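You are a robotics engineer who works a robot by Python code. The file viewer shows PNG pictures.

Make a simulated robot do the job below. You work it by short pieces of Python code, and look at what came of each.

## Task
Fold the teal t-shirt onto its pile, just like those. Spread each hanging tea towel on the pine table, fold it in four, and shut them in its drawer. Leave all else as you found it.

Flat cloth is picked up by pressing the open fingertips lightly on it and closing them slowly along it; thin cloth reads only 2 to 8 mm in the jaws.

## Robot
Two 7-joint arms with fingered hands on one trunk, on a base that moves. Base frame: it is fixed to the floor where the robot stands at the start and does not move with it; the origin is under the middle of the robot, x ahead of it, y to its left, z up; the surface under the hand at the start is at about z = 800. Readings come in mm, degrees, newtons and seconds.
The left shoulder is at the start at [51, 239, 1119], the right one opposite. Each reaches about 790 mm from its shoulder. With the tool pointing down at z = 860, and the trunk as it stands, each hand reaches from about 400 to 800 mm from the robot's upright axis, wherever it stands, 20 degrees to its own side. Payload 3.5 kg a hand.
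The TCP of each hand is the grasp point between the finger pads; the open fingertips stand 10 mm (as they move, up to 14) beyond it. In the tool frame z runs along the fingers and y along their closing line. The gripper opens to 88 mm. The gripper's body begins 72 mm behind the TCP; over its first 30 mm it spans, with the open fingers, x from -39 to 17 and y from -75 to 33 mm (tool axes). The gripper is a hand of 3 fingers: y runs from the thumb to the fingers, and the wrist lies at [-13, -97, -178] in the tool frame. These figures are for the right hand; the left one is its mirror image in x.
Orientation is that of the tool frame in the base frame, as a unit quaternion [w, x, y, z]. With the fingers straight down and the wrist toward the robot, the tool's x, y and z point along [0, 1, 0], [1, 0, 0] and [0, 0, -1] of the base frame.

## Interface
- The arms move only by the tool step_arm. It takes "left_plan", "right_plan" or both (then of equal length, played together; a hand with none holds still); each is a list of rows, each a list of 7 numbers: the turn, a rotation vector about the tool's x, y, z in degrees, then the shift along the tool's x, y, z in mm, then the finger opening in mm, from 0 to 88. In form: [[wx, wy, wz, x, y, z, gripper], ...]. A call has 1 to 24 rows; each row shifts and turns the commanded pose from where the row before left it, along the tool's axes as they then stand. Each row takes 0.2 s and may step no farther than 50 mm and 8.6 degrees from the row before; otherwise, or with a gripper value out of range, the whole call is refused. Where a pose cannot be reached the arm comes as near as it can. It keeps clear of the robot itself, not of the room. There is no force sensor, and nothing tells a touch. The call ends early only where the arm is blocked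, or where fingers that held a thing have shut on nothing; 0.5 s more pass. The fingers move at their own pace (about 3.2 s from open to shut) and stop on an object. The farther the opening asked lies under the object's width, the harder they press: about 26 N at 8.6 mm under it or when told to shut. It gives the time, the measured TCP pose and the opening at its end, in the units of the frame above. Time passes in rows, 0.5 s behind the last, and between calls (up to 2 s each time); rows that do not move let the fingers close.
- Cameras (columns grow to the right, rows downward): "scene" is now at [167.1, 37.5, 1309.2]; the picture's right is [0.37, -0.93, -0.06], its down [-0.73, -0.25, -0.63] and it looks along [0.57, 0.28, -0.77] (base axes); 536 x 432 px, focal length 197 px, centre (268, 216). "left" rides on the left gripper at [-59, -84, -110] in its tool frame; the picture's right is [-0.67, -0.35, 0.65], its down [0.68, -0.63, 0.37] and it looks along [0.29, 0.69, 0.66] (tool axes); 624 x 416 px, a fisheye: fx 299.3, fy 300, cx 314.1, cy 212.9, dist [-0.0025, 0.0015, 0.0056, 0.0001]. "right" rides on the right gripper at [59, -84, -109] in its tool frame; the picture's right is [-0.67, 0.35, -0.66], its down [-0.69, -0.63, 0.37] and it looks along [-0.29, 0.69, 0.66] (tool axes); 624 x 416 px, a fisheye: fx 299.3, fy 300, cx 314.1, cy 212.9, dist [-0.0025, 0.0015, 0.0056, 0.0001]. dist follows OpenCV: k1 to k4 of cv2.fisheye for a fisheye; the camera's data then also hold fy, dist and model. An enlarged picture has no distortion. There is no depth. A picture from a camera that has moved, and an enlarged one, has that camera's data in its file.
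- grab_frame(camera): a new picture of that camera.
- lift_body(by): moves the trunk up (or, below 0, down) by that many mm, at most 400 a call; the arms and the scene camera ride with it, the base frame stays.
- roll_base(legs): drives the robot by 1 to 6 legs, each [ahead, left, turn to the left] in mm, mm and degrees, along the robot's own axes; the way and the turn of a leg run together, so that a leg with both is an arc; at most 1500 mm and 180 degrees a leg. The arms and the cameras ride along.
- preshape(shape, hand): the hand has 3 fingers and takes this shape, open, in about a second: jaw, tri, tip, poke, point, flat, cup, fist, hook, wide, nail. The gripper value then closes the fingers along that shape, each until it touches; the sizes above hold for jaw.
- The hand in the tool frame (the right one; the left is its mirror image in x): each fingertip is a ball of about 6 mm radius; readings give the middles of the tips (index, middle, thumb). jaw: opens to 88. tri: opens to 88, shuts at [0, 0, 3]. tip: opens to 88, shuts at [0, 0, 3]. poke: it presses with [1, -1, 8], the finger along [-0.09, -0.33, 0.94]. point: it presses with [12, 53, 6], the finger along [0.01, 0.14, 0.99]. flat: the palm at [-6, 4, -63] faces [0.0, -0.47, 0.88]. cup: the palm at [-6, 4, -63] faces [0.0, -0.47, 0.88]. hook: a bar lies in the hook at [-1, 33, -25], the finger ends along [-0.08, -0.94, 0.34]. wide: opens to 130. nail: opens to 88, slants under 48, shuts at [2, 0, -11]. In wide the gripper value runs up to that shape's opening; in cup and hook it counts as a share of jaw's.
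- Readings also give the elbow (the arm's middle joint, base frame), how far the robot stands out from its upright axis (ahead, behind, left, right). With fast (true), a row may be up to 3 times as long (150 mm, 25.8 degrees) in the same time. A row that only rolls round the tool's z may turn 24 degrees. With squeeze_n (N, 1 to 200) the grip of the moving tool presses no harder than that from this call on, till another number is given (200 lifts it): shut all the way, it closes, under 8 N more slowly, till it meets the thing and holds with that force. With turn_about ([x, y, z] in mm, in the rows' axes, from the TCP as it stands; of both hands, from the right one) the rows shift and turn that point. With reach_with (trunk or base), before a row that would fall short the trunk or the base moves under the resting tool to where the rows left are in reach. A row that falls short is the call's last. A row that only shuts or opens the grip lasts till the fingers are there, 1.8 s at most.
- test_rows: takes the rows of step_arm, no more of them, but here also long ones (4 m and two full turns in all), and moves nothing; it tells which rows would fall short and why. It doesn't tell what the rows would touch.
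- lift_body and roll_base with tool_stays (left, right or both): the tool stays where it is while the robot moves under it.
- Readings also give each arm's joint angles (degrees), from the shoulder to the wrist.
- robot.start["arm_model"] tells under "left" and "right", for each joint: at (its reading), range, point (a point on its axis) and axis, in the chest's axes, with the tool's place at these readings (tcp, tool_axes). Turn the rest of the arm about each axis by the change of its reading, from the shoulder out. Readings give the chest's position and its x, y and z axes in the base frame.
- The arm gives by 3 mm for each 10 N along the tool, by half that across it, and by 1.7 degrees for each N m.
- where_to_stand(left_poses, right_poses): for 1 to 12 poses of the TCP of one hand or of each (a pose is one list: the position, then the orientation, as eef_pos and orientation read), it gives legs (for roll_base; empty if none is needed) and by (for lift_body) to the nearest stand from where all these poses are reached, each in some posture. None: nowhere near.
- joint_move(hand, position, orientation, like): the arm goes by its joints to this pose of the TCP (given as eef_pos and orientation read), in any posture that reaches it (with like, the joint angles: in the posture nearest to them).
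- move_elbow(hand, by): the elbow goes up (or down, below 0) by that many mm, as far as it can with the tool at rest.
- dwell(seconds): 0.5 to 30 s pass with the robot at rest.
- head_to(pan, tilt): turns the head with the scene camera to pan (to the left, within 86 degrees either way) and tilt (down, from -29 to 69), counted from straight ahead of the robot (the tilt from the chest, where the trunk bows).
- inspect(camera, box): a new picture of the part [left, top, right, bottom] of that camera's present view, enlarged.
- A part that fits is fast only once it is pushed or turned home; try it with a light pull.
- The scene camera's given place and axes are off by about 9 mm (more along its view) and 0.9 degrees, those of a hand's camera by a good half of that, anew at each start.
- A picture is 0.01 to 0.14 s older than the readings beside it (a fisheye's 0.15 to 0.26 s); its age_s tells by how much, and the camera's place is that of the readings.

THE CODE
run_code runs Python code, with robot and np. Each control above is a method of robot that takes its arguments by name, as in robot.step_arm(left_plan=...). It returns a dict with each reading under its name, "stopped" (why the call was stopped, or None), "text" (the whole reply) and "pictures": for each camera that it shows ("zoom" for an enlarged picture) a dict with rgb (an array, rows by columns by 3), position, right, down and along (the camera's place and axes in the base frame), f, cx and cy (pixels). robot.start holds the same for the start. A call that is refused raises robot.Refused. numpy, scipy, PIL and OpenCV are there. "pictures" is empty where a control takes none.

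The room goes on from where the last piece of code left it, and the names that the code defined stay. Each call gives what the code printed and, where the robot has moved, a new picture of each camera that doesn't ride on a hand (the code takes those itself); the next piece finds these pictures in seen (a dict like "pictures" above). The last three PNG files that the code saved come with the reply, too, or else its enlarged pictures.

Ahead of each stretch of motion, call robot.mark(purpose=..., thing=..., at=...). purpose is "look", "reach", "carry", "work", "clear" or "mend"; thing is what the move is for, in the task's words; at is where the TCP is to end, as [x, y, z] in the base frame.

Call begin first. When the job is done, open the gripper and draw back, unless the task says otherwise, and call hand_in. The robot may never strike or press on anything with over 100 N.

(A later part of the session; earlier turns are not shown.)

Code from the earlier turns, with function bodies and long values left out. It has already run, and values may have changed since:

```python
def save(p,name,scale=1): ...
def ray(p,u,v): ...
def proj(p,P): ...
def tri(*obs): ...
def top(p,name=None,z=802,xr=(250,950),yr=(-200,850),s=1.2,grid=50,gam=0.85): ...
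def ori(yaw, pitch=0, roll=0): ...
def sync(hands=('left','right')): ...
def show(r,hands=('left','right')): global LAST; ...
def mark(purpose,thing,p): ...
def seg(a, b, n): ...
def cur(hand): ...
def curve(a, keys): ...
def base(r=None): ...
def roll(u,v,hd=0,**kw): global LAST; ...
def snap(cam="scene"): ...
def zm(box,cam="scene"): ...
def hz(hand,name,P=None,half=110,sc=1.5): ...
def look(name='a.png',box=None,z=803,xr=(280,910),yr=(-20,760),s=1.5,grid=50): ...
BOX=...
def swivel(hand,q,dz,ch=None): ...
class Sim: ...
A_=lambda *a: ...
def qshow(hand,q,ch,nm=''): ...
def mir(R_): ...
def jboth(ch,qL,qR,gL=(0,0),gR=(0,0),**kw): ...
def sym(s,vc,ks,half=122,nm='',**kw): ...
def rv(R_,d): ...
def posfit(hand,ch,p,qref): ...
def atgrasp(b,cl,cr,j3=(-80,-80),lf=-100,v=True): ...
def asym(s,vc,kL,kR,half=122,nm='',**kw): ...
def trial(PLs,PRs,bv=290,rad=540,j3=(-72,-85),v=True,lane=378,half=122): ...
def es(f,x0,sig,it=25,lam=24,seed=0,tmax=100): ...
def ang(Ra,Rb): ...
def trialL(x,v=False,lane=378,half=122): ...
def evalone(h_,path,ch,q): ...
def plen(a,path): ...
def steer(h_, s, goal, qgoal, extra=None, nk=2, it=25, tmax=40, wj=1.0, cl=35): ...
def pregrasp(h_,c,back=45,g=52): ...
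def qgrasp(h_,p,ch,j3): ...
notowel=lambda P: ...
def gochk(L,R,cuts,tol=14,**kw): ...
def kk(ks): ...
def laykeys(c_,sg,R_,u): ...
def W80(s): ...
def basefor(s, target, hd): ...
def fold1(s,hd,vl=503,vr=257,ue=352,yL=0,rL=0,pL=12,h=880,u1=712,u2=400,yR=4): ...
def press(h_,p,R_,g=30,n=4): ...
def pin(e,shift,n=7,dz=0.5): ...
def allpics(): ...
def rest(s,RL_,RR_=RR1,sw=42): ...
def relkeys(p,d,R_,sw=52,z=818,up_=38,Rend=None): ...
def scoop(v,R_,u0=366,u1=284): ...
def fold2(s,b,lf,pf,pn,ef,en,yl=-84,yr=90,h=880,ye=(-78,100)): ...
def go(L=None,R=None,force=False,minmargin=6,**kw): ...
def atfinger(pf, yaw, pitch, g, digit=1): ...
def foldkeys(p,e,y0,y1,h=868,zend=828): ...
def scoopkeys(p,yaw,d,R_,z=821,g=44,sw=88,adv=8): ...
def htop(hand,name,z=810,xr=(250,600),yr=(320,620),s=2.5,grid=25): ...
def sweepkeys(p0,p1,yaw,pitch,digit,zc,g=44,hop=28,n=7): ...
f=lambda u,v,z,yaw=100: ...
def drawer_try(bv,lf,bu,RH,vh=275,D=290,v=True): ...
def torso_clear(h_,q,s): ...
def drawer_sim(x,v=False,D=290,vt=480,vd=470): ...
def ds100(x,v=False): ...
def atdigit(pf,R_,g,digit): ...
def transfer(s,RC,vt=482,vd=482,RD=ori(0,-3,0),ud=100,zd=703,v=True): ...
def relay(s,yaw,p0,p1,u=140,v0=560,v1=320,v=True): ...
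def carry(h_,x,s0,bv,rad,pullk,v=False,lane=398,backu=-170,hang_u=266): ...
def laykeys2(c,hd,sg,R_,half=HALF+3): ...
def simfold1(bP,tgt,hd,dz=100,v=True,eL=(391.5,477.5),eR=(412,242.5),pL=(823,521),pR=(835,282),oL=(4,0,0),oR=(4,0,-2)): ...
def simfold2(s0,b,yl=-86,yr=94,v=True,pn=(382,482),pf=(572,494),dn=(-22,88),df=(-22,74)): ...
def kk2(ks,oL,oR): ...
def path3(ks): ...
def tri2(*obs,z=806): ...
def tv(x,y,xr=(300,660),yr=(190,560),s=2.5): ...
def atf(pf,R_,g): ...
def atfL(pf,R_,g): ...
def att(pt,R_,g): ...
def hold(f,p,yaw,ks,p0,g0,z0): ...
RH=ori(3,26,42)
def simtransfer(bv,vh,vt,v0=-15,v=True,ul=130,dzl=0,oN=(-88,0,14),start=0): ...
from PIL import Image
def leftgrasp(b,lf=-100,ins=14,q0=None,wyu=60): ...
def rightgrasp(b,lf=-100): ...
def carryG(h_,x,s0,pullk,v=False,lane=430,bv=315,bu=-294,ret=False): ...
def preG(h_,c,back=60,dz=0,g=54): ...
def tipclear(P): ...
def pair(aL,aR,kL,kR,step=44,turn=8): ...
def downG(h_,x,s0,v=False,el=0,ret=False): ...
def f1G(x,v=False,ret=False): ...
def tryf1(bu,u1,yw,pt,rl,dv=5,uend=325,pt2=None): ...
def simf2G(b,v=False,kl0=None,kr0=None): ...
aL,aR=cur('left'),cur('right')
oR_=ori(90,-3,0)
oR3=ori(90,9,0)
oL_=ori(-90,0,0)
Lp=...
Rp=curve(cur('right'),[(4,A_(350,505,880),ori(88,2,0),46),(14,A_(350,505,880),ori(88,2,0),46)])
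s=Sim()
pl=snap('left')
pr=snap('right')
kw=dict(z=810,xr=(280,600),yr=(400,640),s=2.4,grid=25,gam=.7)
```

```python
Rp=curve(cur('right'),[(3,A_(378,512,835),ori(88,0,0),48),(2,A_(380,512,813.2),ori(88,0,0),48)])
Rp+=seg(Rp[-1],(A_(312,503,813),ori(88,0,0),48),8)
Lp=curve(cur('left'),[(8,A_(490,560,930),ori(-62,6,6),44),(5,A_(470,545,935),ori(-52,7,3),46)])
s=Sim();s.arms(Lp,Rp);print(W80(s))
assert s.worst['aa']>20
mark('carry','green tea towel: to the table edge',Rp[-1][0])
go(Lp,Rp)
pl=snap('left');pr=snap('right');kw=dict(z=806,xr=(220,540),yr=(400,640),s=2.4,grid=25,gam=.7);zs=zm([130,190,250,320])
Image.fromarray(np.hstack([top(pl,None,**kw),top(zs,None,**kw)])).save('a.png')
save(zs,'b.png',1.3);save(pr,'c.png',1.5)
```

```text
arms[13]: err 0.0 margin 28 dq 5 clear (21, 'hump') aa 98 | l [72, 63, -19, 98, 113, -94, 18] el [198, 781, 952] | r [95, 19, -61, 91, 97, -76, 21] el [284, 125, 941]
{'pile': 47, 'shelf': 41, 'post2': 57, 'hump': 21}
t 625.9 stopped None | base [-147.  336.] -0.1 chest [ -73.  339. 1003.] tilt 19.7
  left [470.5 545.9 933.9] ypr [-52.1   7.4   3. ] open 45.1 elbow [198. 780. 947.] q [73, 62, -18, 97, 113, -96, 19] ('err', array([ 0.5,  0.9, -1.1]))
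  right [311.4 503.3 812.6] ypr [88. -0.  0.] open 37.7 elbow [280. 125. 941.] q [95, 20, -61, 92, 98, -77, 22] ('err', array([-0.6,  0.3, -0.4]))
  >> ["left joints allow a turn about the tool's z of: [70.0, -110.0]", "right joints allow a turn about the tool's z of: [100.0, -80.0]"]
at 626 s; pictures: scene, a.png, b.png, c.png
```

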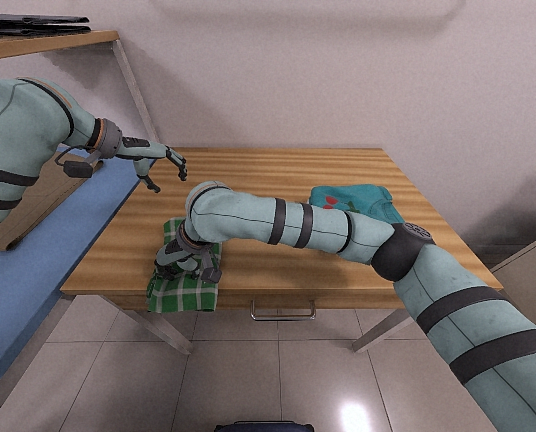

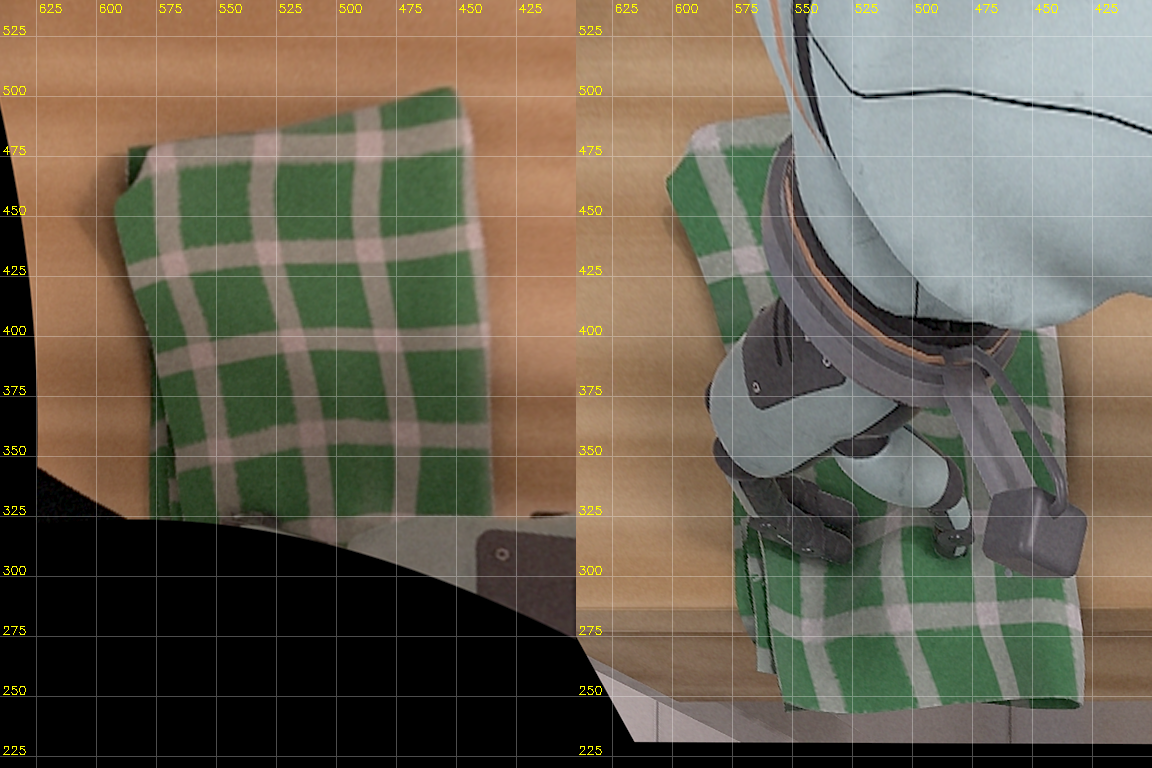

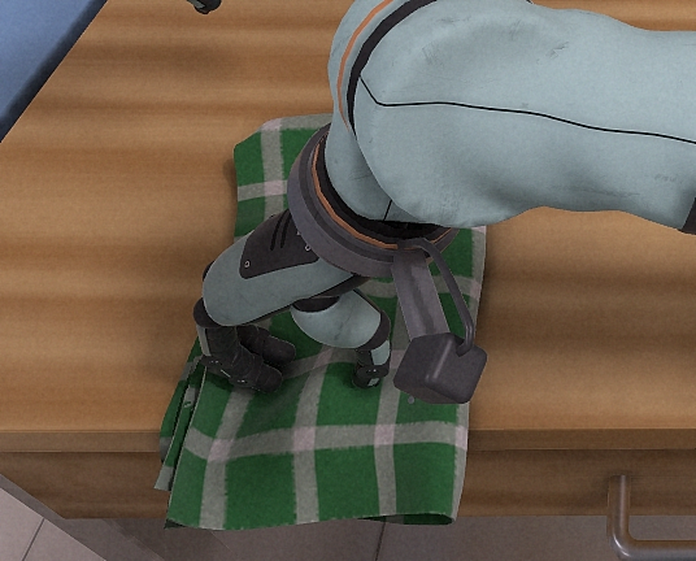

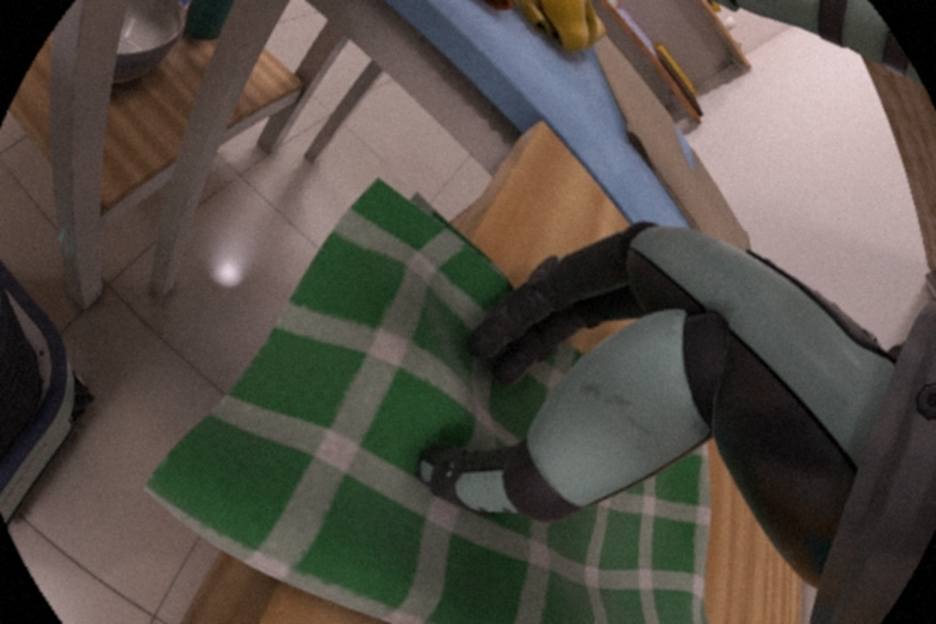

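```python
Rp=curve(cur('right'),[(2,A_(314,500,862),ori(86,2,0),44),(5,A_(348,372,915),ori(60,12,2),32)])
Lp=curve(cur('left'),[(7,A_(440,545,935),ori(-45,8,0),46)])
s=Sim();s.arms(Lp,Rp);print(W80(s))
s.body((-215,60,0),nm='roll',n=10);PH=A_(261,294,714.5)
kL=[(A_(345,320,932),ori(-25,9,0),44),(A_(335,345,930),ori(-8,12,0),44)];kR=[(A_(215,190,830),ori(28,20,22),32),(PH-RH[:,2]*42+[-3,0,0],RH,30)]
L,R=s.keys(kL,kR,'to handle');print(W80(s),tipclear(R),tipclear(L),[round(torso_clear(h_,s.q[h_],s)) for h_ in s.q]);s.keys(None,[(PH+RH[:,2]*7,RH,30)],'on');print(s.worst)
assert s.worst['clear']>15 and s.worst['aa']>20
mark('clear','green tea towel, folded in four',Rp[-1][0])
go(Lp,Rp,quiet=True)
zs=zm([130,190,250,320]);save(zs,'a.png',1.3)
mark('reach','drawer',PH)
roll(-215,60,0);r=robot.head_to(pan=12,tilt=28);LAST=r
p=snap();u_,v_=proj(p,A_(300,450,780));zS=zm([u_-70,v_-55,u_+90,v_+50]);save(zS,'b.png',2)
bar=np.array([[261,v,714.5] for v in (240,272,300,350)],float);print(proj(zS,bar)*2)
```

```text
arms[7]: err 0.0 margin 25 dq 7 clear (29, 'hump') aa 88 | l [67, 67, -16, 107, 111, -92, 29] el [177, 800, 950] | r [92, 48, -51, 119, 91, -75, 52] el [265, -23, 982]
{'pile': 55, 'shelf': 59, 'post2': 42, 'bluetop': 56, 'hump': 29}
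roll: err 0.0 margin 25 dq 0 clear (52, 'upper', 'post2') aa 999 | l [67, 67, -16, 107, 111, -92, 29] el [108, 524, 950] | r [92, 48, -51, 119, 91, -75, 52] el [197, -299, 982]
to handle[9]: err 0.0 margin 14 dq 15 clear (64, 'table') aa 176 | l [49, 85, -8, 126, 90, -87, 71] el [25, 577, 989] | r [63, 10, -72, 103, -2, -76, 129] el [122, -155, 778]
{} {'table': 11} {} [225, 63]
on[2]: err 0.0 margin 28 dq 7 clear (49, 'table') aa 201 | l [49, 85, -8, 126, 90, -87, 71] el [25, 577, 989] | r [65, 5, -74, 89, -7, -68, 133] el [121, -124, 783]
{'err': np.float64(3.776315702268656e-08), 'margin': 14, 'dq': 15, 'clear': 29, 'aa': np.float64(87.85877232891917)}
t 630.5 stopped None | base [-216.   62.] 0.2 chest [-141.   62. 1003.] tilt 19.7
  left [373.3 269.5 934.5] ypr [-45.3   8.2   0.1] open 45.1 elbow [108. 525. 950.] q [69, 67, -17, 106, 111, -92, 30] ('err', array([0., 0., 0.]))
  right [279.8  95.7 914.5] ypr [60.  12.   1.9] open 32.4 elbow [ 191. -300.  985.] q [93, 50, -50, 119, 92, -74, 52] ('err', array([0., 0., 0.]))
[[966.13713547 691.11260541]
 [890.01464139 679.36744175]
 [824.70464585 669.29057032]
 [710.98517944 651.74445916]]
at 632 s; pictures: scene, a.png, b.png
```

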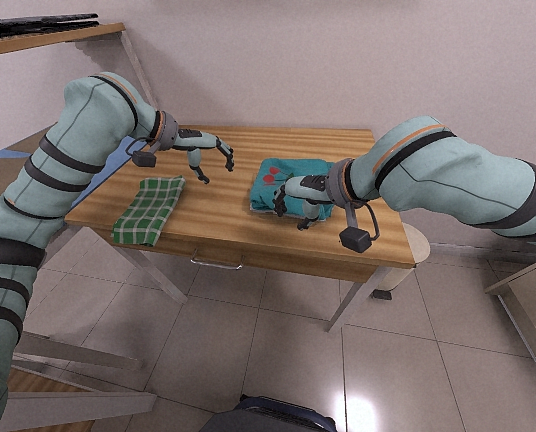

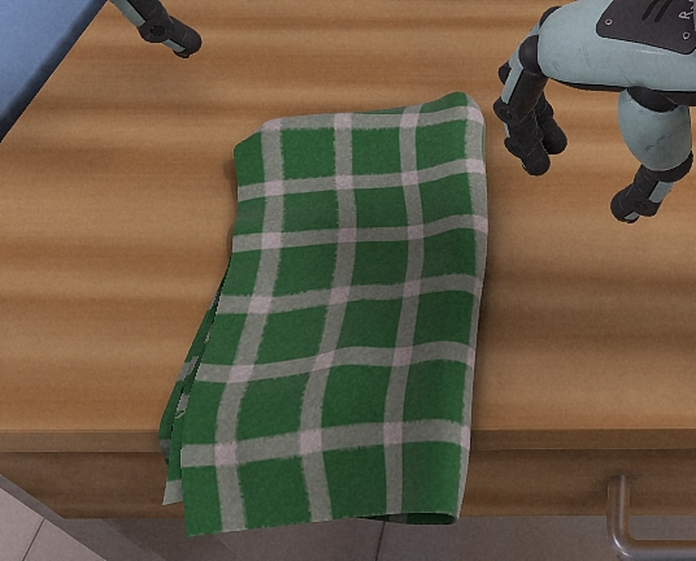

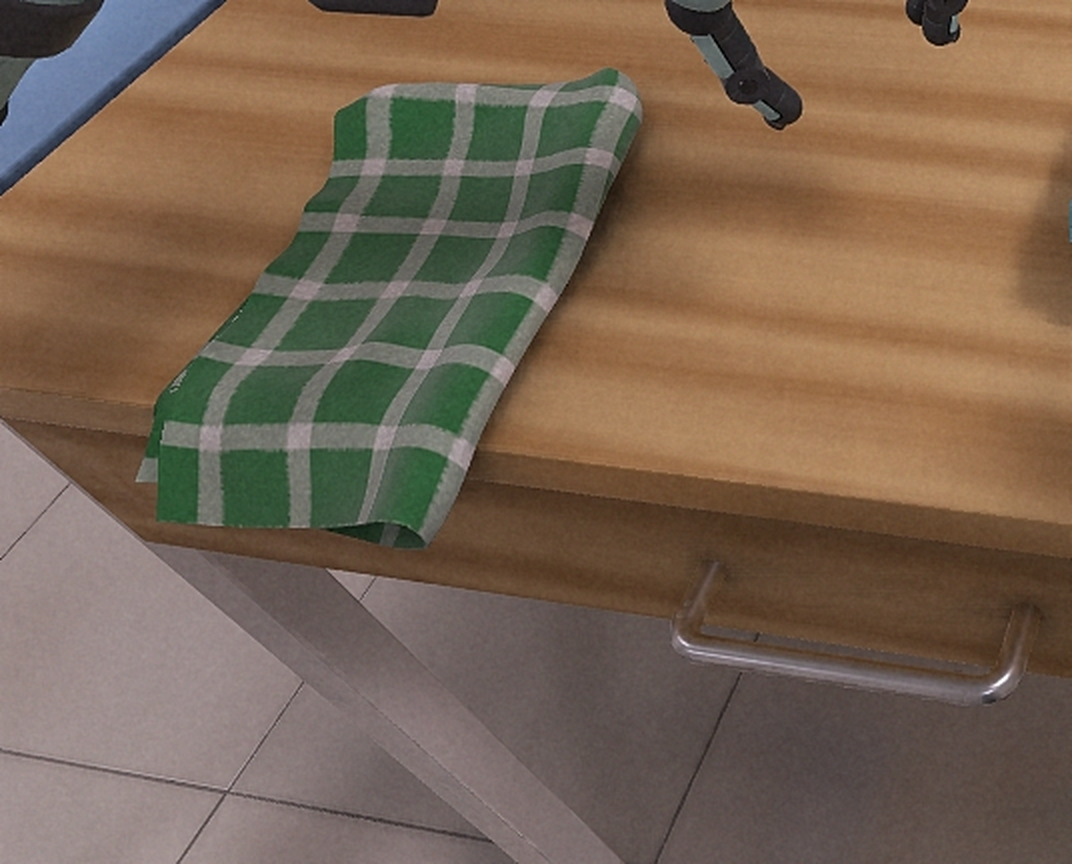

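```python
for nm,a,b in (('top left corner',(188,534),(157,520)),('2nd left corner',(162,505),(136,481)),('right bottom',(452,524),(422,547)),('stripe2 hem',(322,522),(300,528)),('bottom emerges',(356,518),(330,530)),('stripe1 x',(224,453),(210,437)),('stripe2 x',(311,442),(299,438))):
    print(nm,tri((zs,a[0]/1.3,a[1]/1.3),(zS,b[0]/2,b[1]/2)))
pr=snap('right');uv=proj(pr,A_(265,510,795));print(uv)
z_=zm([max(0,uv[0]-50),max(0,uv[1]-35),min(624,uv[0]+50),min(416,uv[1]+35)],'right');save(z_,'a.png',1.3)
```

```text
top left corner (array([247.9, 553.1, 785.5]), [0.6, 0.6])
2nd left corner (array([257.8, 564.7, 794.5]), [0.0, 0.0])
right bottom (array([250. , 434.2, 790.6]), [0.5, 0.5])
stripe2 hem (array([254.3, 495.7, 782.4]), [0.1, 0.1])
bottom emerges (array([254.2, 479.5, 785.8]), [0.7, 0.7])
stripe1 x (array([278.6, 542.6, 800.4]), [0.2, 0.2])
stripe2 x (array([282.5, 503.3, 802.3]), [0.5, 0.5])
[212.51984176  62.15321869]
at 632 s; pictures: a.png
```

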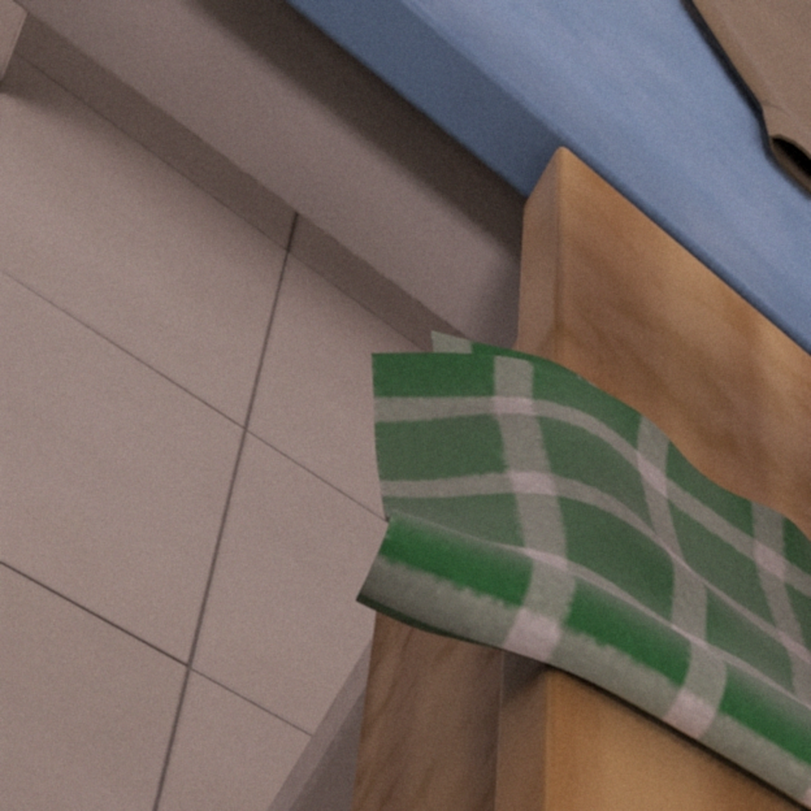

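```python
kL=[(A_(345,320,932),ori(-25,9,0),44),(A_(335,345,930),ori(-8,12,0),44)];kR=[(A_(212,190,832),ori(28,20,22),32),(PH-RH[:,2]*42+[-3,0,0],RH,30)]
s=Sim();L,R=s.keys(kL,kR,'to handle');print(W80(s),tipclear(R))
gochk(L,R,[])
zR=hz('right','a.png',A_(262,500,785),45,1.3)
zR2=hz('right','b.png',A_(261,294,714),110,1.1);print(proj(zR2,bar)*1.1)
```

```text
to handle[9]: err 0.0 margin 13 dq 15 clear (63, 'table') aa 176 | l [51, 84, -9, 126, 90, -87, 71] el [26, 578, 989] | r [63, 11, -72, 104, -1, -77, 131] el [125, -156, 781]
{} {'table': 11}
t 634.1 stopped None | base [-216.   62.] 0.3 chest [-141.   63. 1003.] tilt 19.6
  left [335.5 345.9 930.2] ypr [-8.1 12.  -0. ] open 44.4 elbow [ 25. 579. 991.] q [52, 85, -9, 126, 92, -88, 72] ('err', array([0.5, 0.9, 0.2]))
  right [245.9 266.  741.4] ypr [ 3. 26. 42.] open 31.0 elbow [ 121. -156.  777.] q [64, 11, -72, 104, -1, -77, 130] ('err', array([ 0.1,  0.8, -1.2]))
  >> ["left joints allow a turn about the tool's z of: [110.0, -60.0]", "right joints allow a turn about the tool's z of: [40.0, -80.0]"]
row 9 dev {'left': [1, 0, 0, 0, 0, -1, 0], 'right': [-1, 0, 1, 1, 0, 0, -1]}
[[555.70231033 356.56209942]
 [451.09550455 317.5193436 ]
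 [368.37573729 286.64556202]
 [237.77457319 237.90084297]]
at 634 s; pictures: scene, a.png, b.png
```

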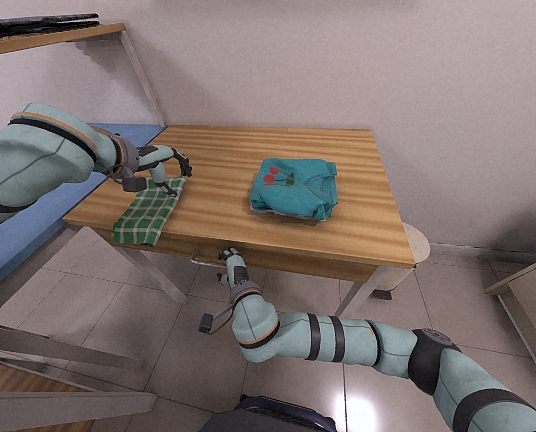

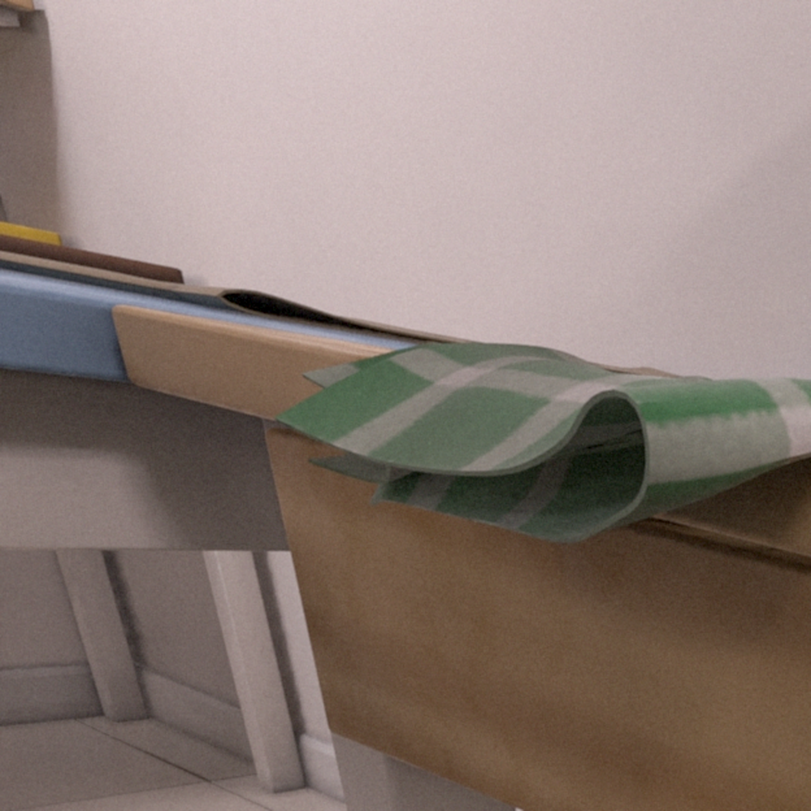

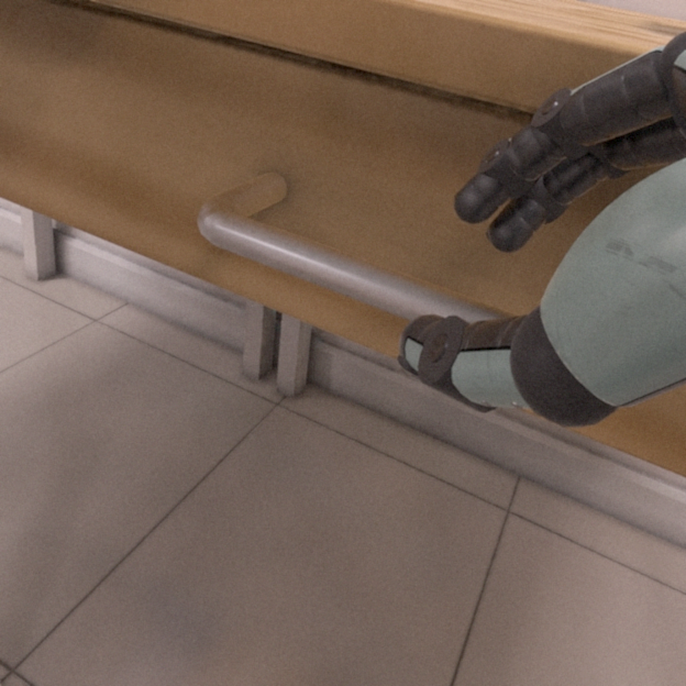

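```python
zSide=zR
for nm,x,y,v_ in (('top corner',277,419,553),('top hem mid',500,474,492),('bottom corner',372,500,562),('3rd corner',310,461,570),('bottom mid',510,530,500),('bottom low',570,542,470)):
    o,d=ray(zSide,x/1.3,y/1.3);print(nm,(o+d*(v_-o[1])/d[1]).round())
e=(PH+RH[:,2]*7,RH,30)
go(None,seg(cur('right'),e,3)+[(e[0],RH,0)],quiet=True);print(LAST['right_fingertips'],LAST['right_opening'])
mark('work','drawer',PH-[290,0,0])
b=base();B_shut=b.copy();roll(b[0]-290,b[1],b[2]);print(LAST['right_fingertips'])
p=snap();save(p,'a.png',2)
z1=zm([150,130,380,280]);save(z1,'b.png',1.8);top(z1,'c.png',z=685,xr=(20,330),yr=(-100,680),s=1.5)
```

```text
top corner [246. 553. 785.]
top hem mid [256. 492. 783.]
bottom corner [263. 562. 767.]
3rd corner [256. 570. 774.]
bottom mid [260. 500. 769.]
bottom low [256. 470. 772.]
[[4.5, 5.1, 3.2], [-9.6, 0.5, 1.6], [-0.2, -5.2, 2.2]] 0.0
t 640.5 stopped None | base [-509.   61.] 0.2 chest [-430.   65. 1003.] tilt 19.7
  left [ 45.7 347.8 929.5] ypr [-8.1 11.9 -0. ] open 44.4 elbow [-266.  582.  991.] q [52, 86, -9, 126, 92, -88, 72] ('err', array([0., 0., 0.]))
  right [-24.2 299.6 706.3] ypr [ 2.7 25.7 42. ] open 0.0 elbow [-173. -124.  778.] q [65, 6, -73, 90, -7, -69, 132] ('err', array([0., 0., 0.]))
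[[5.7, 6.1, 3.5], [-8.2, -6.7, -1.9], [0.8, -1.3, 0.9]]
at 640 s; pictures: scene, a.png, b.png, c.png
```

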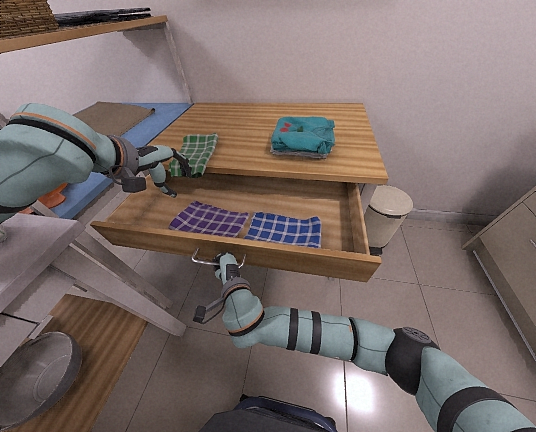

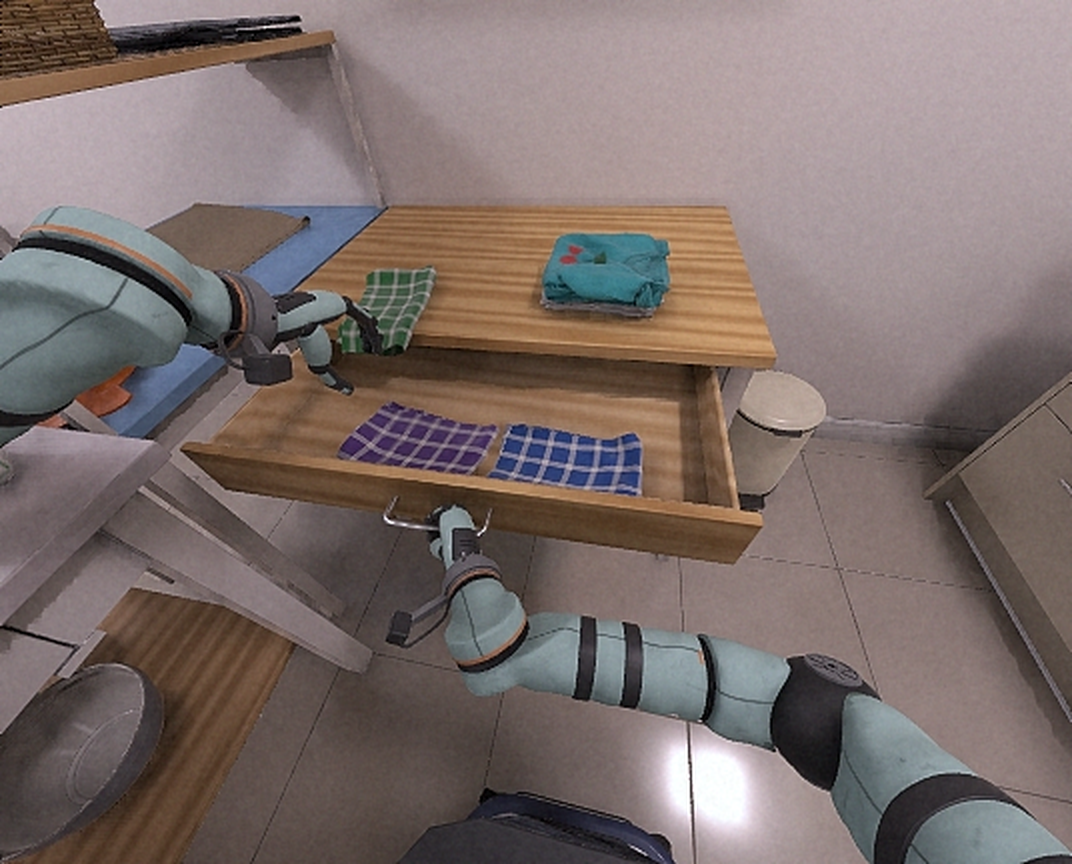

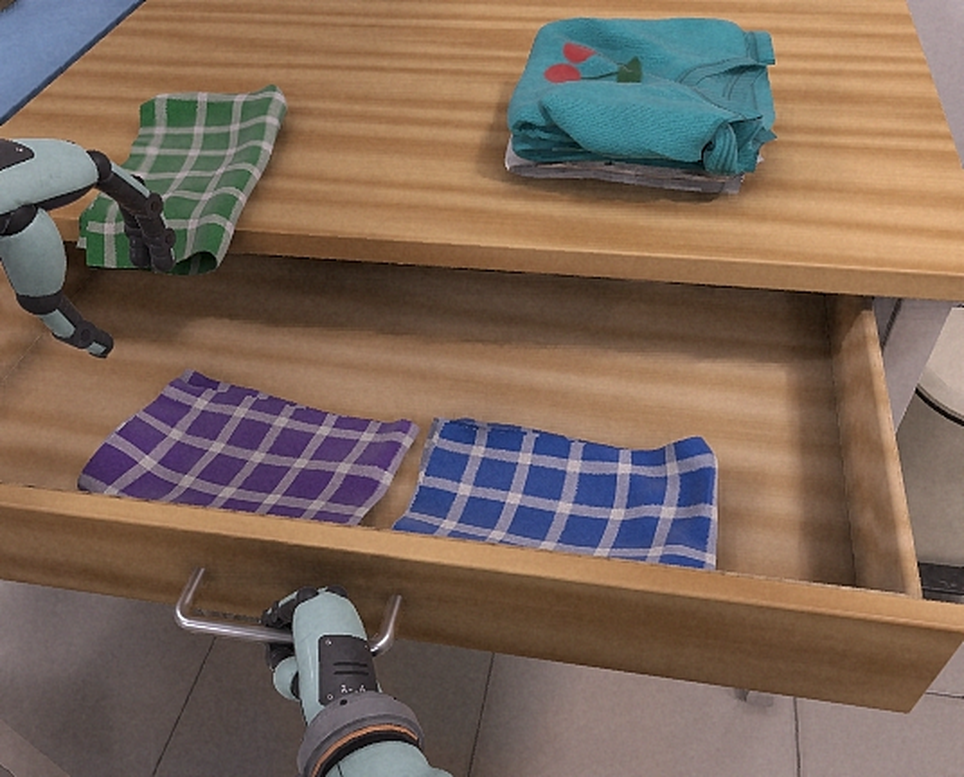

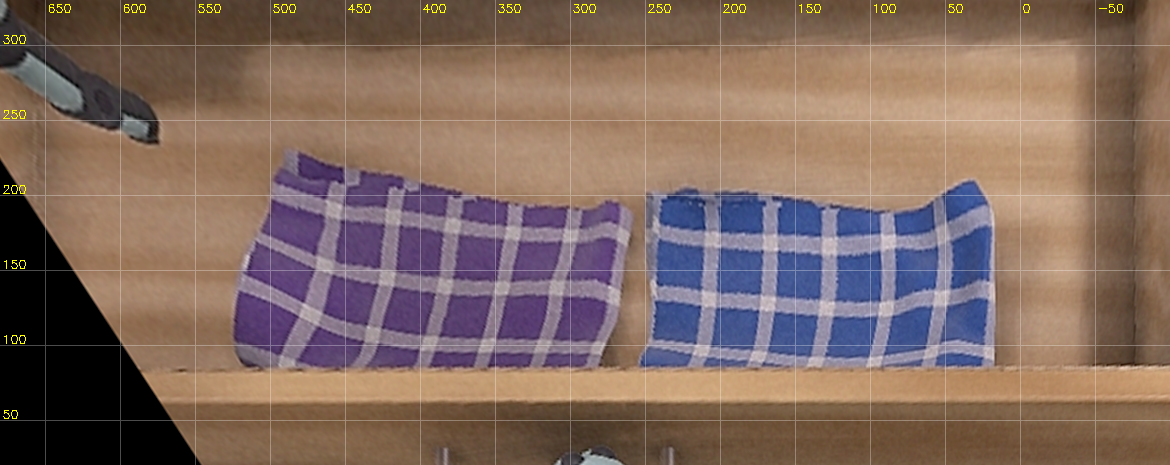

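```python
BOX['front']=([2,-108,665],[27,692,772]);vt=498
for pt,yw in ((48,14),(52,14),(56,14),(52,4),(56,4),(52,22)):
    RCg=ori(yw,pt,3);g_=min(88,(820-746)/np.sin(np.radians(pt))-12);z_=RCg[:,2];tip=A_(278,vt,746)
    s=Sim(v=False);L,_=s.keys([(A_(165,450,880),ori(yw/2,pt-14,2),60),atdigit(tip-z_*58,RCg,g_,-1),atdigit(tip,RCg,g_,-1),atdigit((268,vt,783),RCg,36,-1),atdigit((277,vt,797),RCg,0,-1)],None)
    Q=np.array(s.e['Q']['left']);print(pt,yw,round(g_),W80(s),'err',s.e['err'],'margin',s.e['margin'],'j6',np.abs(Q[:,5]).min().round(),'aa',round(s.worst['aa']),Q[-1].round(),tipclear(L[:-4]))
```

```text
48 14 88 {'table': 47, 'white': -13, 'front': 13} err 0.0 margin 21 j6 22.0 aa 108 [ 51.  44.  -9.  70.  -7. -31.  65.] {'table': 44}
52 14 82 {'table': 52, 'white': -16, 'front': -3} err 0.1 margin 20 j6 17.0 aa 82 [ 50.  40.  -5.  69. -18. -27.  68.] {'table': 46}
56 14 77 {'table': 57, 'white': -20, 'front': -18} err 0.2 margin 20 j6 11.0 aa 64 [ 49.  36.   1.  68. -31. -21.  71.] {'table': 44}
52 4 82 {'table': 53, 'white': -17, 'front': 0} err 0.0 margin 21 j6 4.0 aa 114 [ 49.  44.  -4.  66.   5. -13.  41.] {'table': 46}
56 4 77 {'table': 58, 'white': -22, 'front': -15} err 0.0 margin 20 j6 1.0 aa 90 [48. 40.  0. 65. -4. -7. 42.] {'table': 44}
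52 22 82 {'table': 50, 'white': -13, 'front': 2} err 0.0 margin 21 j6 34.0 aa 101 [ 52.  42. -12.  69. -23. -41.  85.] {'table': 44}
at 640 s; pictures: none, as the robot has not moved
```

```python
def tryclamp(el,pt,yw,rl=3,zt=748,v=False):
    RCg=ori(yw,pt,rl);g_=min(88,(820-zt)/np.sin(np.radians(pt))-12);z_=RCg[:,2];tip=A_(277,vt,zt)
    s=Sim(v=False)
    if el: s.q['left']=swivel('left',s.q['left'],el,s.ch())
    if v: qshow('left',s.q['left'],s.ch())
    L,_=s.keys([(A_(165,450,880),ori(yw/2,pt-14,2),60),atdigit(tip-z_*55,RCg,g_,-1),atdigit(tip,RCg,g_,-1),atdigit((268,vt,783),RCg,36,-1),atdigit((277,vt,797),RCg,0,-1)],None)
    Q=np.array(s.e['Q']['left']);print(el,pt,yw,round(g_),W80(s),'err',s.e['err'],'margin',s.e['margin'],'dq',s.e['dq'],'j6',np.abs(Q[:,5]).min().round(),'aa',round(s.worst['aa']),Q[-1].round());return s
for el in (60,100,140):
    for pt,yw in ((46,14),(50,14),(54,14),(50,24)): tryclamp(el,pt,yw,v=(pt==46))
```

```text
l [65, 98, -29, 127, 90, -72, 72] p [41, 344, 941] ypr [-8. 12.  0.] z [ 0.21 -0.03 -0.98] y [ 0.97 -0.13  0.21] el [-287, 580, 1058] (89, 'upper', 'flour')
60 46 14 88 {'table': 47, 'white': 12, 'front': 28} err 0.0 margin 21 dq 13 j6 27.0 aa 141 [ 56.  56. -29.  70.  -5. -37.  87.]
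60 50 14 82 {'table': 52, 'white': 5, 'front': 14} err 0.0 margin 20 dq 13 j6 27.0 aa 139 [ 54.  54. -27.  70. -16. -35.  93.]
60 54 14 77 {'table': 57, 'white': -2, 'front': 0} err 0.0 margin 19 dq 18 j6 28.0 aa 120 [ 53.  52. -26.  69. -28. -34. 101.]
60 50 24 82 {'table': 49, 'white': 11, 'front': 20} err 0.0 margin 20 dq 12 j6 45.0 aa 135 [ 59.  54. -36.  70. -11. -53. 104.]
 l [100, 103, -70, 129, 86, -63, 72] p [41, 344, 941] ypr [-8. 12.  0.] z [ 0.21 -0.03 -0.98] y [ 0.97 -0.13  0.21] el [-297, 573, 1097] (100, 'upper', 'flour')
100 46 14 88 {'table': 47, 'white': 55, 'front': 44} err 0.0 margin 19 dq 13 j6 34.0 aa 170 [ 73.  68. -68.  71.  -5. -43. 121.]
100 50 14 82 {'table': 52, 'white': 51, 'front': 31} err 0.0 margin 19 dq 13 j6 39.0 aa 170 [ 72.  67. -69.  71. -13. -46. 129.]
100 54 14 77 {'table': 57, 'white': 49, 'front': 19} err 0.0 margin 18 dq 15 j6 44.0 aa 156 [ 72.  66. -70.  70. -19. -49. 137.]
100 50 24 82 {'table': 49, 'front': 36} err 0.0 margin 18 dq 13 j6 53.0 aa 163 [ 77.  64. -74.  71.   1. -61. 129.]
 l [160, 101, -136, 128, 80, -53, 74] p [41, 344, 941] ypr [-8. 12.  0.] z [ 0.21 -0.03 -0.98] y [ 0.97 -0.13  0.21] el [-304, 561, 1137] (122, 'upper', 'flour')
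140 46 14 88 {'table': 47, 'front': 47} err 0.0 margin 10 dq 13 j6 41.0 aa 188 [ 101.   67. -118.   71.   -1.  -49.  154.]
140 50 14 82 {'table': 52, 'front': 34} err 0.0 margin 8 dq 15 j6 41.0 aa 186 [ 100.   66. -119.   71.   -4.  -55.  160.]
140 54 14 77 {'table': 57, 'front': 22} err 0.0 margin 2 dq 17 j6 43.0 aa 169 [ 100.   64. -121.   70.   -5.  -61.  167.]
140 50 24 82 {'table': 49, 'front': 41} err 0.0 margin 10 dq 14 j6 46.0 aa 180 [ 104.   61. -124.   70.   15.  -65.  157.]
at 640 s; pictures: none, as the robot has not moved
```

```python
for tgt in ('blue','purple'):
    s=tryclamp(88,50,18);s.v=True
    dv,du,dy=(0,0,0) if tgt=='blue' else (255,0,-6)
    s.keys([(A_(268,495,860),ori(12,38,2),0),(A_(200,460,1000),ori(-15,5,0),0)]+([(A_(150,260,985),ori(-65,-12,0),0),(A_(135,45,950),ori(-85,-10,0),0)] if tgt=='blue' else [(A_(150,350,985),ori(-60,-6,0),0),(A_(125,280,950),ori(-92,-6,0),0)]),None,'carry');print(W80(s))
    s.keys([(A_(130,-15+dv,918),ori(-96+dy,-8,0),0),(A_(130,15+dv,868),ori(-96+dy,-8,0),0),(A_(133,125+dv,777),ori(-91+dy,-8,0),0),(A_(136,185+dv,745),ori(-88+dy,-8,0),0),(A_(138,200+dv,714),ori(-86+dy,-6,0),0),(A_(138,240+dv,714),ori(-86+dy,-6,0),26),(A_(134,230+dv,780),ori(-86+dy,-6,0),30)],None,'lay');print(W80(s))
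    s.keys([(A_(120,270+dv*0.6,850),ori(-60,0,0),36),(A_(110,390,945),ori(-20,22,0),50)],None,'out');print(W80(s))
```

```text
88 50 18 82 {'table': 51, 'white': 34, 'front': 26} err 0.0 margin 19 dq 12 j6 41.0 aa 158 [ 65.  63. -54.  71. -10. -48. 117.]
carry[21]: err 0.1 margin 18 dq 24 clear (49, 'white') aa 181 | l [120, 30, -73, 48, 144, -96, -11] el [-78, 287, 1085] | r [65, 6, -73, 90, -7, -69, 132] el [-170, -126, 783]
{'white': 49}
lay[14]: err 0.1 margin 19 dq 10 clear (54, 'front') aa 137 | l [92, 55, -69, 69, 137, -80, -35] el [-111, 444, 988] | r [65, 6, -73, 90, -7, -69, 132] el [-170, -126, 783]
{'front': 54}
out[10]: err 0.0 margin 29 dq 9 clear (94, 'flour') aa 169 | l [92, 103, -69, 111, 94, -33, 30] el [-293, 576, 1085] | r [65, 6, -73, 90, -7, -69, 132] el [-170, -126, 783]
{}
88 50 18 82 {'table': 51, 'white': 34, 'front': 26} err 0.0 margin 19 dq 12 j6 41.0 aa 158 [ 65.  63. -54.  71. -10. -48. 117.]
carry[20]: err 0.1 margin 6 dq 24 clear (49, 'white') aa 184 | l [109, 62, -69, 63, 158, -108, -29] el [-123, 453, 1072] | r [65, 6, -73, 90, -7, -69, 132] el [-170, -126, 783]
{'white': 49}
lay[14]: err 12.2 margin 3 dq 16 clear (52, 'front') aa 149 | l [92, 56, -69, 19, 161, -118, -69] el [-114, 450, 988] | r [65, 6, -73, 90, -7, -69, 132] el [-170, -126, 783]
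{'front': 52}
out[11]: err 0.1 margin 5 dq 21 clear (93, 'flour') aa 185 | l [95, 103, -72, 111, 94, -33, 30] el [-294, 575, 1088] | r [65, 6, -73, 90, -7, -69, 132] el [-170, -126, 783]
{}
at 640 s; pictures: none, as the robot has not moved
```

```python
mark('reach','green tea towel',[282,498,803])
r=robot.move_elbow(hand='left',by=88);LAST=r;sync(['left']);show(r,('left',))
RCg=ori(18,50,3);zt=748;tipG=A_(277,vt,zt);zc=RCg[:,2]
s=Sim();L,_=s.keys([(A_(160,445,880),ori(9,36,2),66),atdigit(tipG-zc*55,RCg,82,-1)],None,'to towel',nmin=[5,4]);print(W80(s))
s.keys([atdigit(tipG,RCg,82,-1),atdigit((268,vt,783),RCg,36,-1),atdigit((277,vt,797),RCg,0,-1)],None,'clamp');print(W80(s))
assert s.worst['clear']>15
gochk(L,None,[])
zL=hz('left','a.png',A_(262,498,785),120,1.2)
p=snap();u_,v_=proj(p,A_(262,500,785));zS=zm([u_-40,v_-30,u_+40,v_+30]);save(zS,'b.png',1.6);print(LAST['left_fingertips'])
```

```text
t 641.6 stopped None | base [-508.   61.] 0.2 chest [-431.   65. 1002.] tilt 19.7
  left [ 45.6 347.9 929.6] ypr [-8.1 12.  -0. ] open 44.4 elbow [-291.  580. 1072.] q [78, 101, -45, 128, 88, -67, 72] ('err', array([0., 0., 0.]))
to towel[9]: err 0.0 margin 19 dq 13 clear (27, 'white') aa 171 | l [62, 64, -47, 78, -6, -52, 111] el [-194, 521, 912] | r [65, 5, -73, 90, -7, -69, 132] el [-171, -126, 783]
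{'white': 27, 'front': 43}
clamp[4]: err 0.0 margin 56 dq 16 clear (23, 'front') aa 148 | l [63, 61, -48, 71, -11, -47, 113] el [-184, 508, 902] | r [65, 5, -73, 90, -7, -69, 132] el [-171, -126, 783]
{'table': 51, 'white': 33, 'front': 23}
t 644.4 stopped None | base [-509.   61.] 0.1 chest [-430.   66. 1003.] tilt 19.7
  left [264.5 490.7 821.1] ypr [17.6 50.   3.3] open 80.4 elbow [-196.  529.  916.] q [63, 66, -49, 81, -4, -54, 112] ('err', array([-0.4, -0.2,  0.2]))
  right [-23.7 299.3 705.7] ypr [ 2.4 25.7 42.1] open 0.0 elbow [-174. -123.  778.] q [64, 5, -73, 90, -7, -69, 132] ('err', array([ 0.6, -0.4, -0.6]))
  >> ["left joints allow a turn about the tool's z of: [200.0, -120.0]"]
row 9 dev {'left': [0, 1, -1, 1, 1, -1, 1]}
[[-5.4, 46.1, 2.6], [9.7, 46.7, 2.7], [-0.1, -47.4, 2.3]]
at 644 s; pictures: scene, a.png, b.png
```

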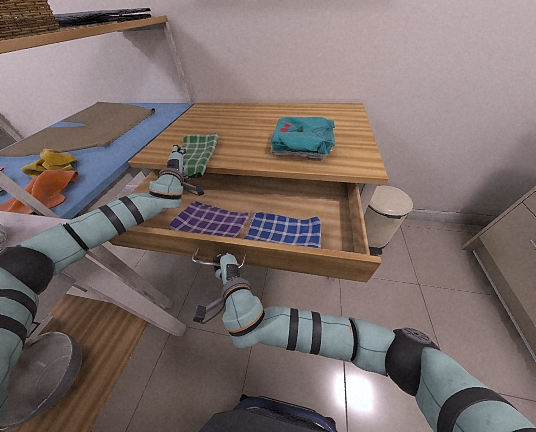

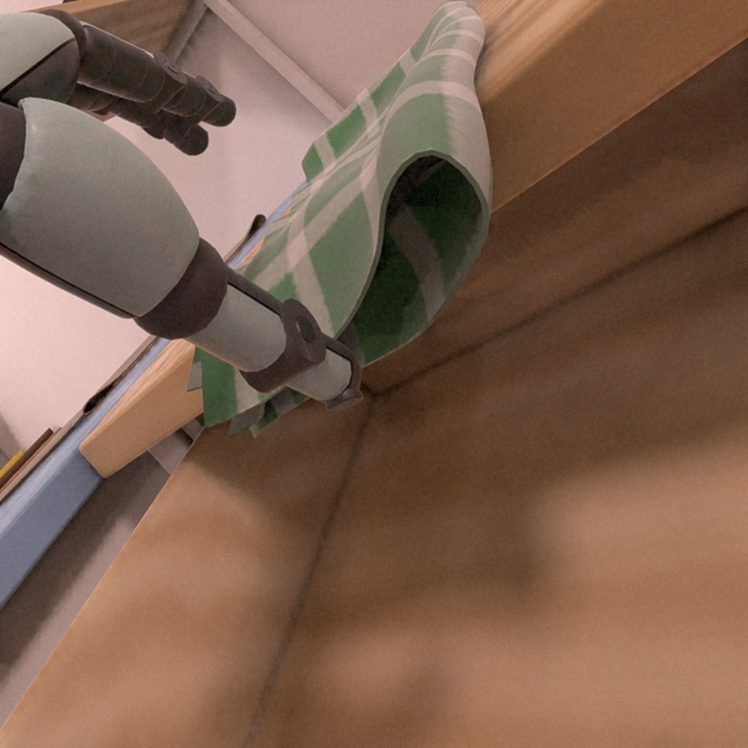

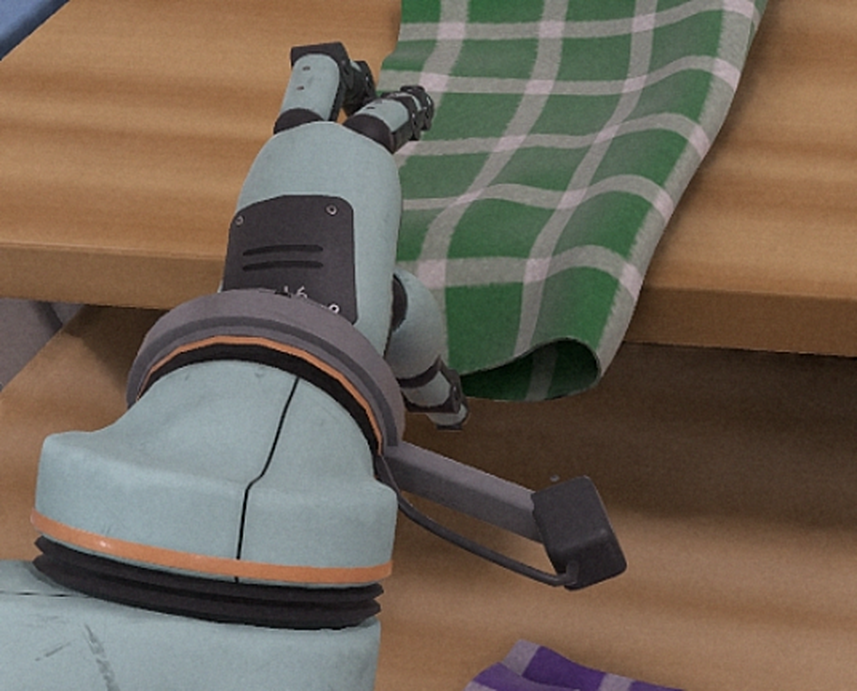

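```python
print('bottom corner',tri((zL,252/1.2,435/1.2),(zSide,372/1.3,500/1.3)))
print('3rd corner',tri((zL,229/1.2,433/1.2),(zSide,310/1.3,461/1.3)))
print('top corner',tri((zL,205/1.2,426/1.2),(zSide,277/1.3,419/1.3)))
print('bottom hem at stripe',tri((zL,437/1.2,315/1.2),(zS,537/1.6,399/1.6)))
for x,y in ((400,345),(365,365),(300,402),(275,420)):
    o,d=ray(zL,x/1.2,y/1.2);print([(o+d*(u_-o[0])/d[0]).round().tolist() for u_ in (256,260,264)])
pts=np.array([tipG-zc*t+[0,0,dz] for dz in (0,-8) for t in (55,30,15,0)]);print((proj(zL,pts)*1.2).round())
```

```text
bottom corner (array([266.7, 570.1, 765.5]), [0.1, 0.1])
3rd corner (array([250.5, 553.9, 776.8]), [0.8, 0.8])
top corner (array([245.1, 551.3, 785.6]), [0.2, 0.2])
bottom hem at stripe (array([255.6, 463.1, 774.5]), [0.2, 0.2])
[[256.0, 478.0, 773.0], [260.0, 482.0, 771.0], [264.0, 485.0, 769.0]]
[[256.0, 492.0, 772.0], [260.0, 496.0, 771.0], [264.0, 500.0, 769.0]]
[[256.0, 522.0, 772.0], [260.0, 528.0, 771.0], [264.0, 533.0, 769.0]]
[[256.0, 538.0, 771.0], [260.0, 544.0, 770.0], [264.0, 549.0, 768.0]]
[[333. 372.]
 [386. 377.]
 [411. 380.]
 [434. 383.]
 [359. 398.]
 [409. 400.]
 [433. 401.]
 [454. 403.]]
at 644 s; pictures: none, as the robot has not moved
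```

```python
D=lambda p,g:atdigit(p,RCg,g,-1)
L=curve(cur('left'),[(2,)+D((242,485,771),86),(3,)+D((275,498,743),86),(4,)+D((272,497,763),66),(4,)+D((269,497,782),44),(4,)+D((274,498,796),23),(5,)+D((279,499,802),0)]);L+=[L[-1]]*2
s=Sim();s.arms(L,None);print(W80(s))
go(L[:5],None,quiet=True)
zL=hz('left','a.png',A_(270,498,785),120,1.1)
```

```text
arms[24]: err 0.0 margin 54 dq 8 clear (21, 'front') aa 147 | l [64, 62, -50, 71, -10, -47, 114] el [-182, 509, 910] | r [64, 5, -73, 90, -7, -69, 132] el [-171, -127, 782]
{'table': 51, 'white': 29, 'front': 21}
at 646 s; pictures: scene, a.png
```

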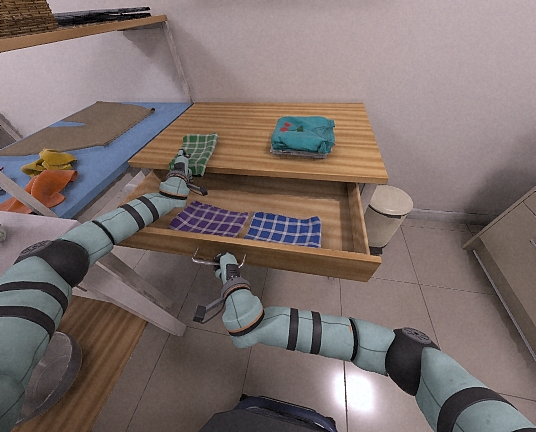

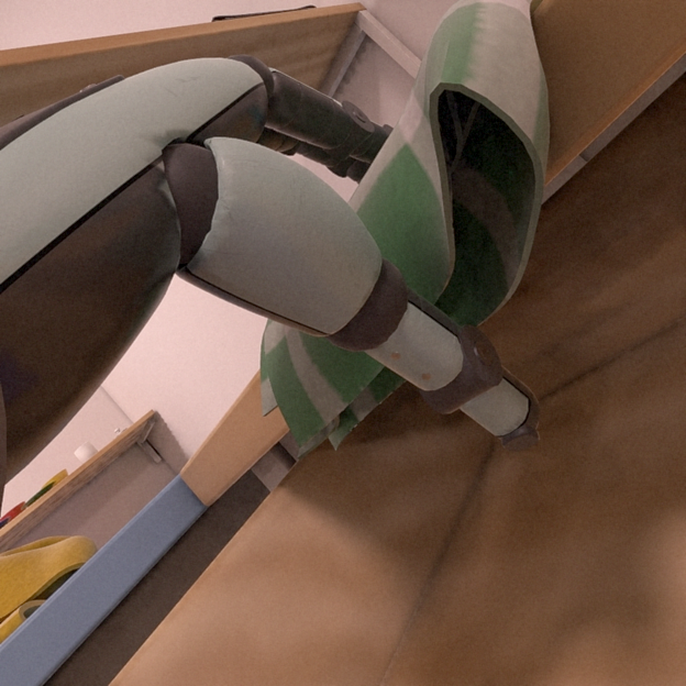

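```python
go(L[5:14],None,quiet=True)
zL=hz('left','a.png',A_(270,498,800),100,1.1)
pm=snap('left')
```

```text
at 648 s; pictures: scene, a.png
```

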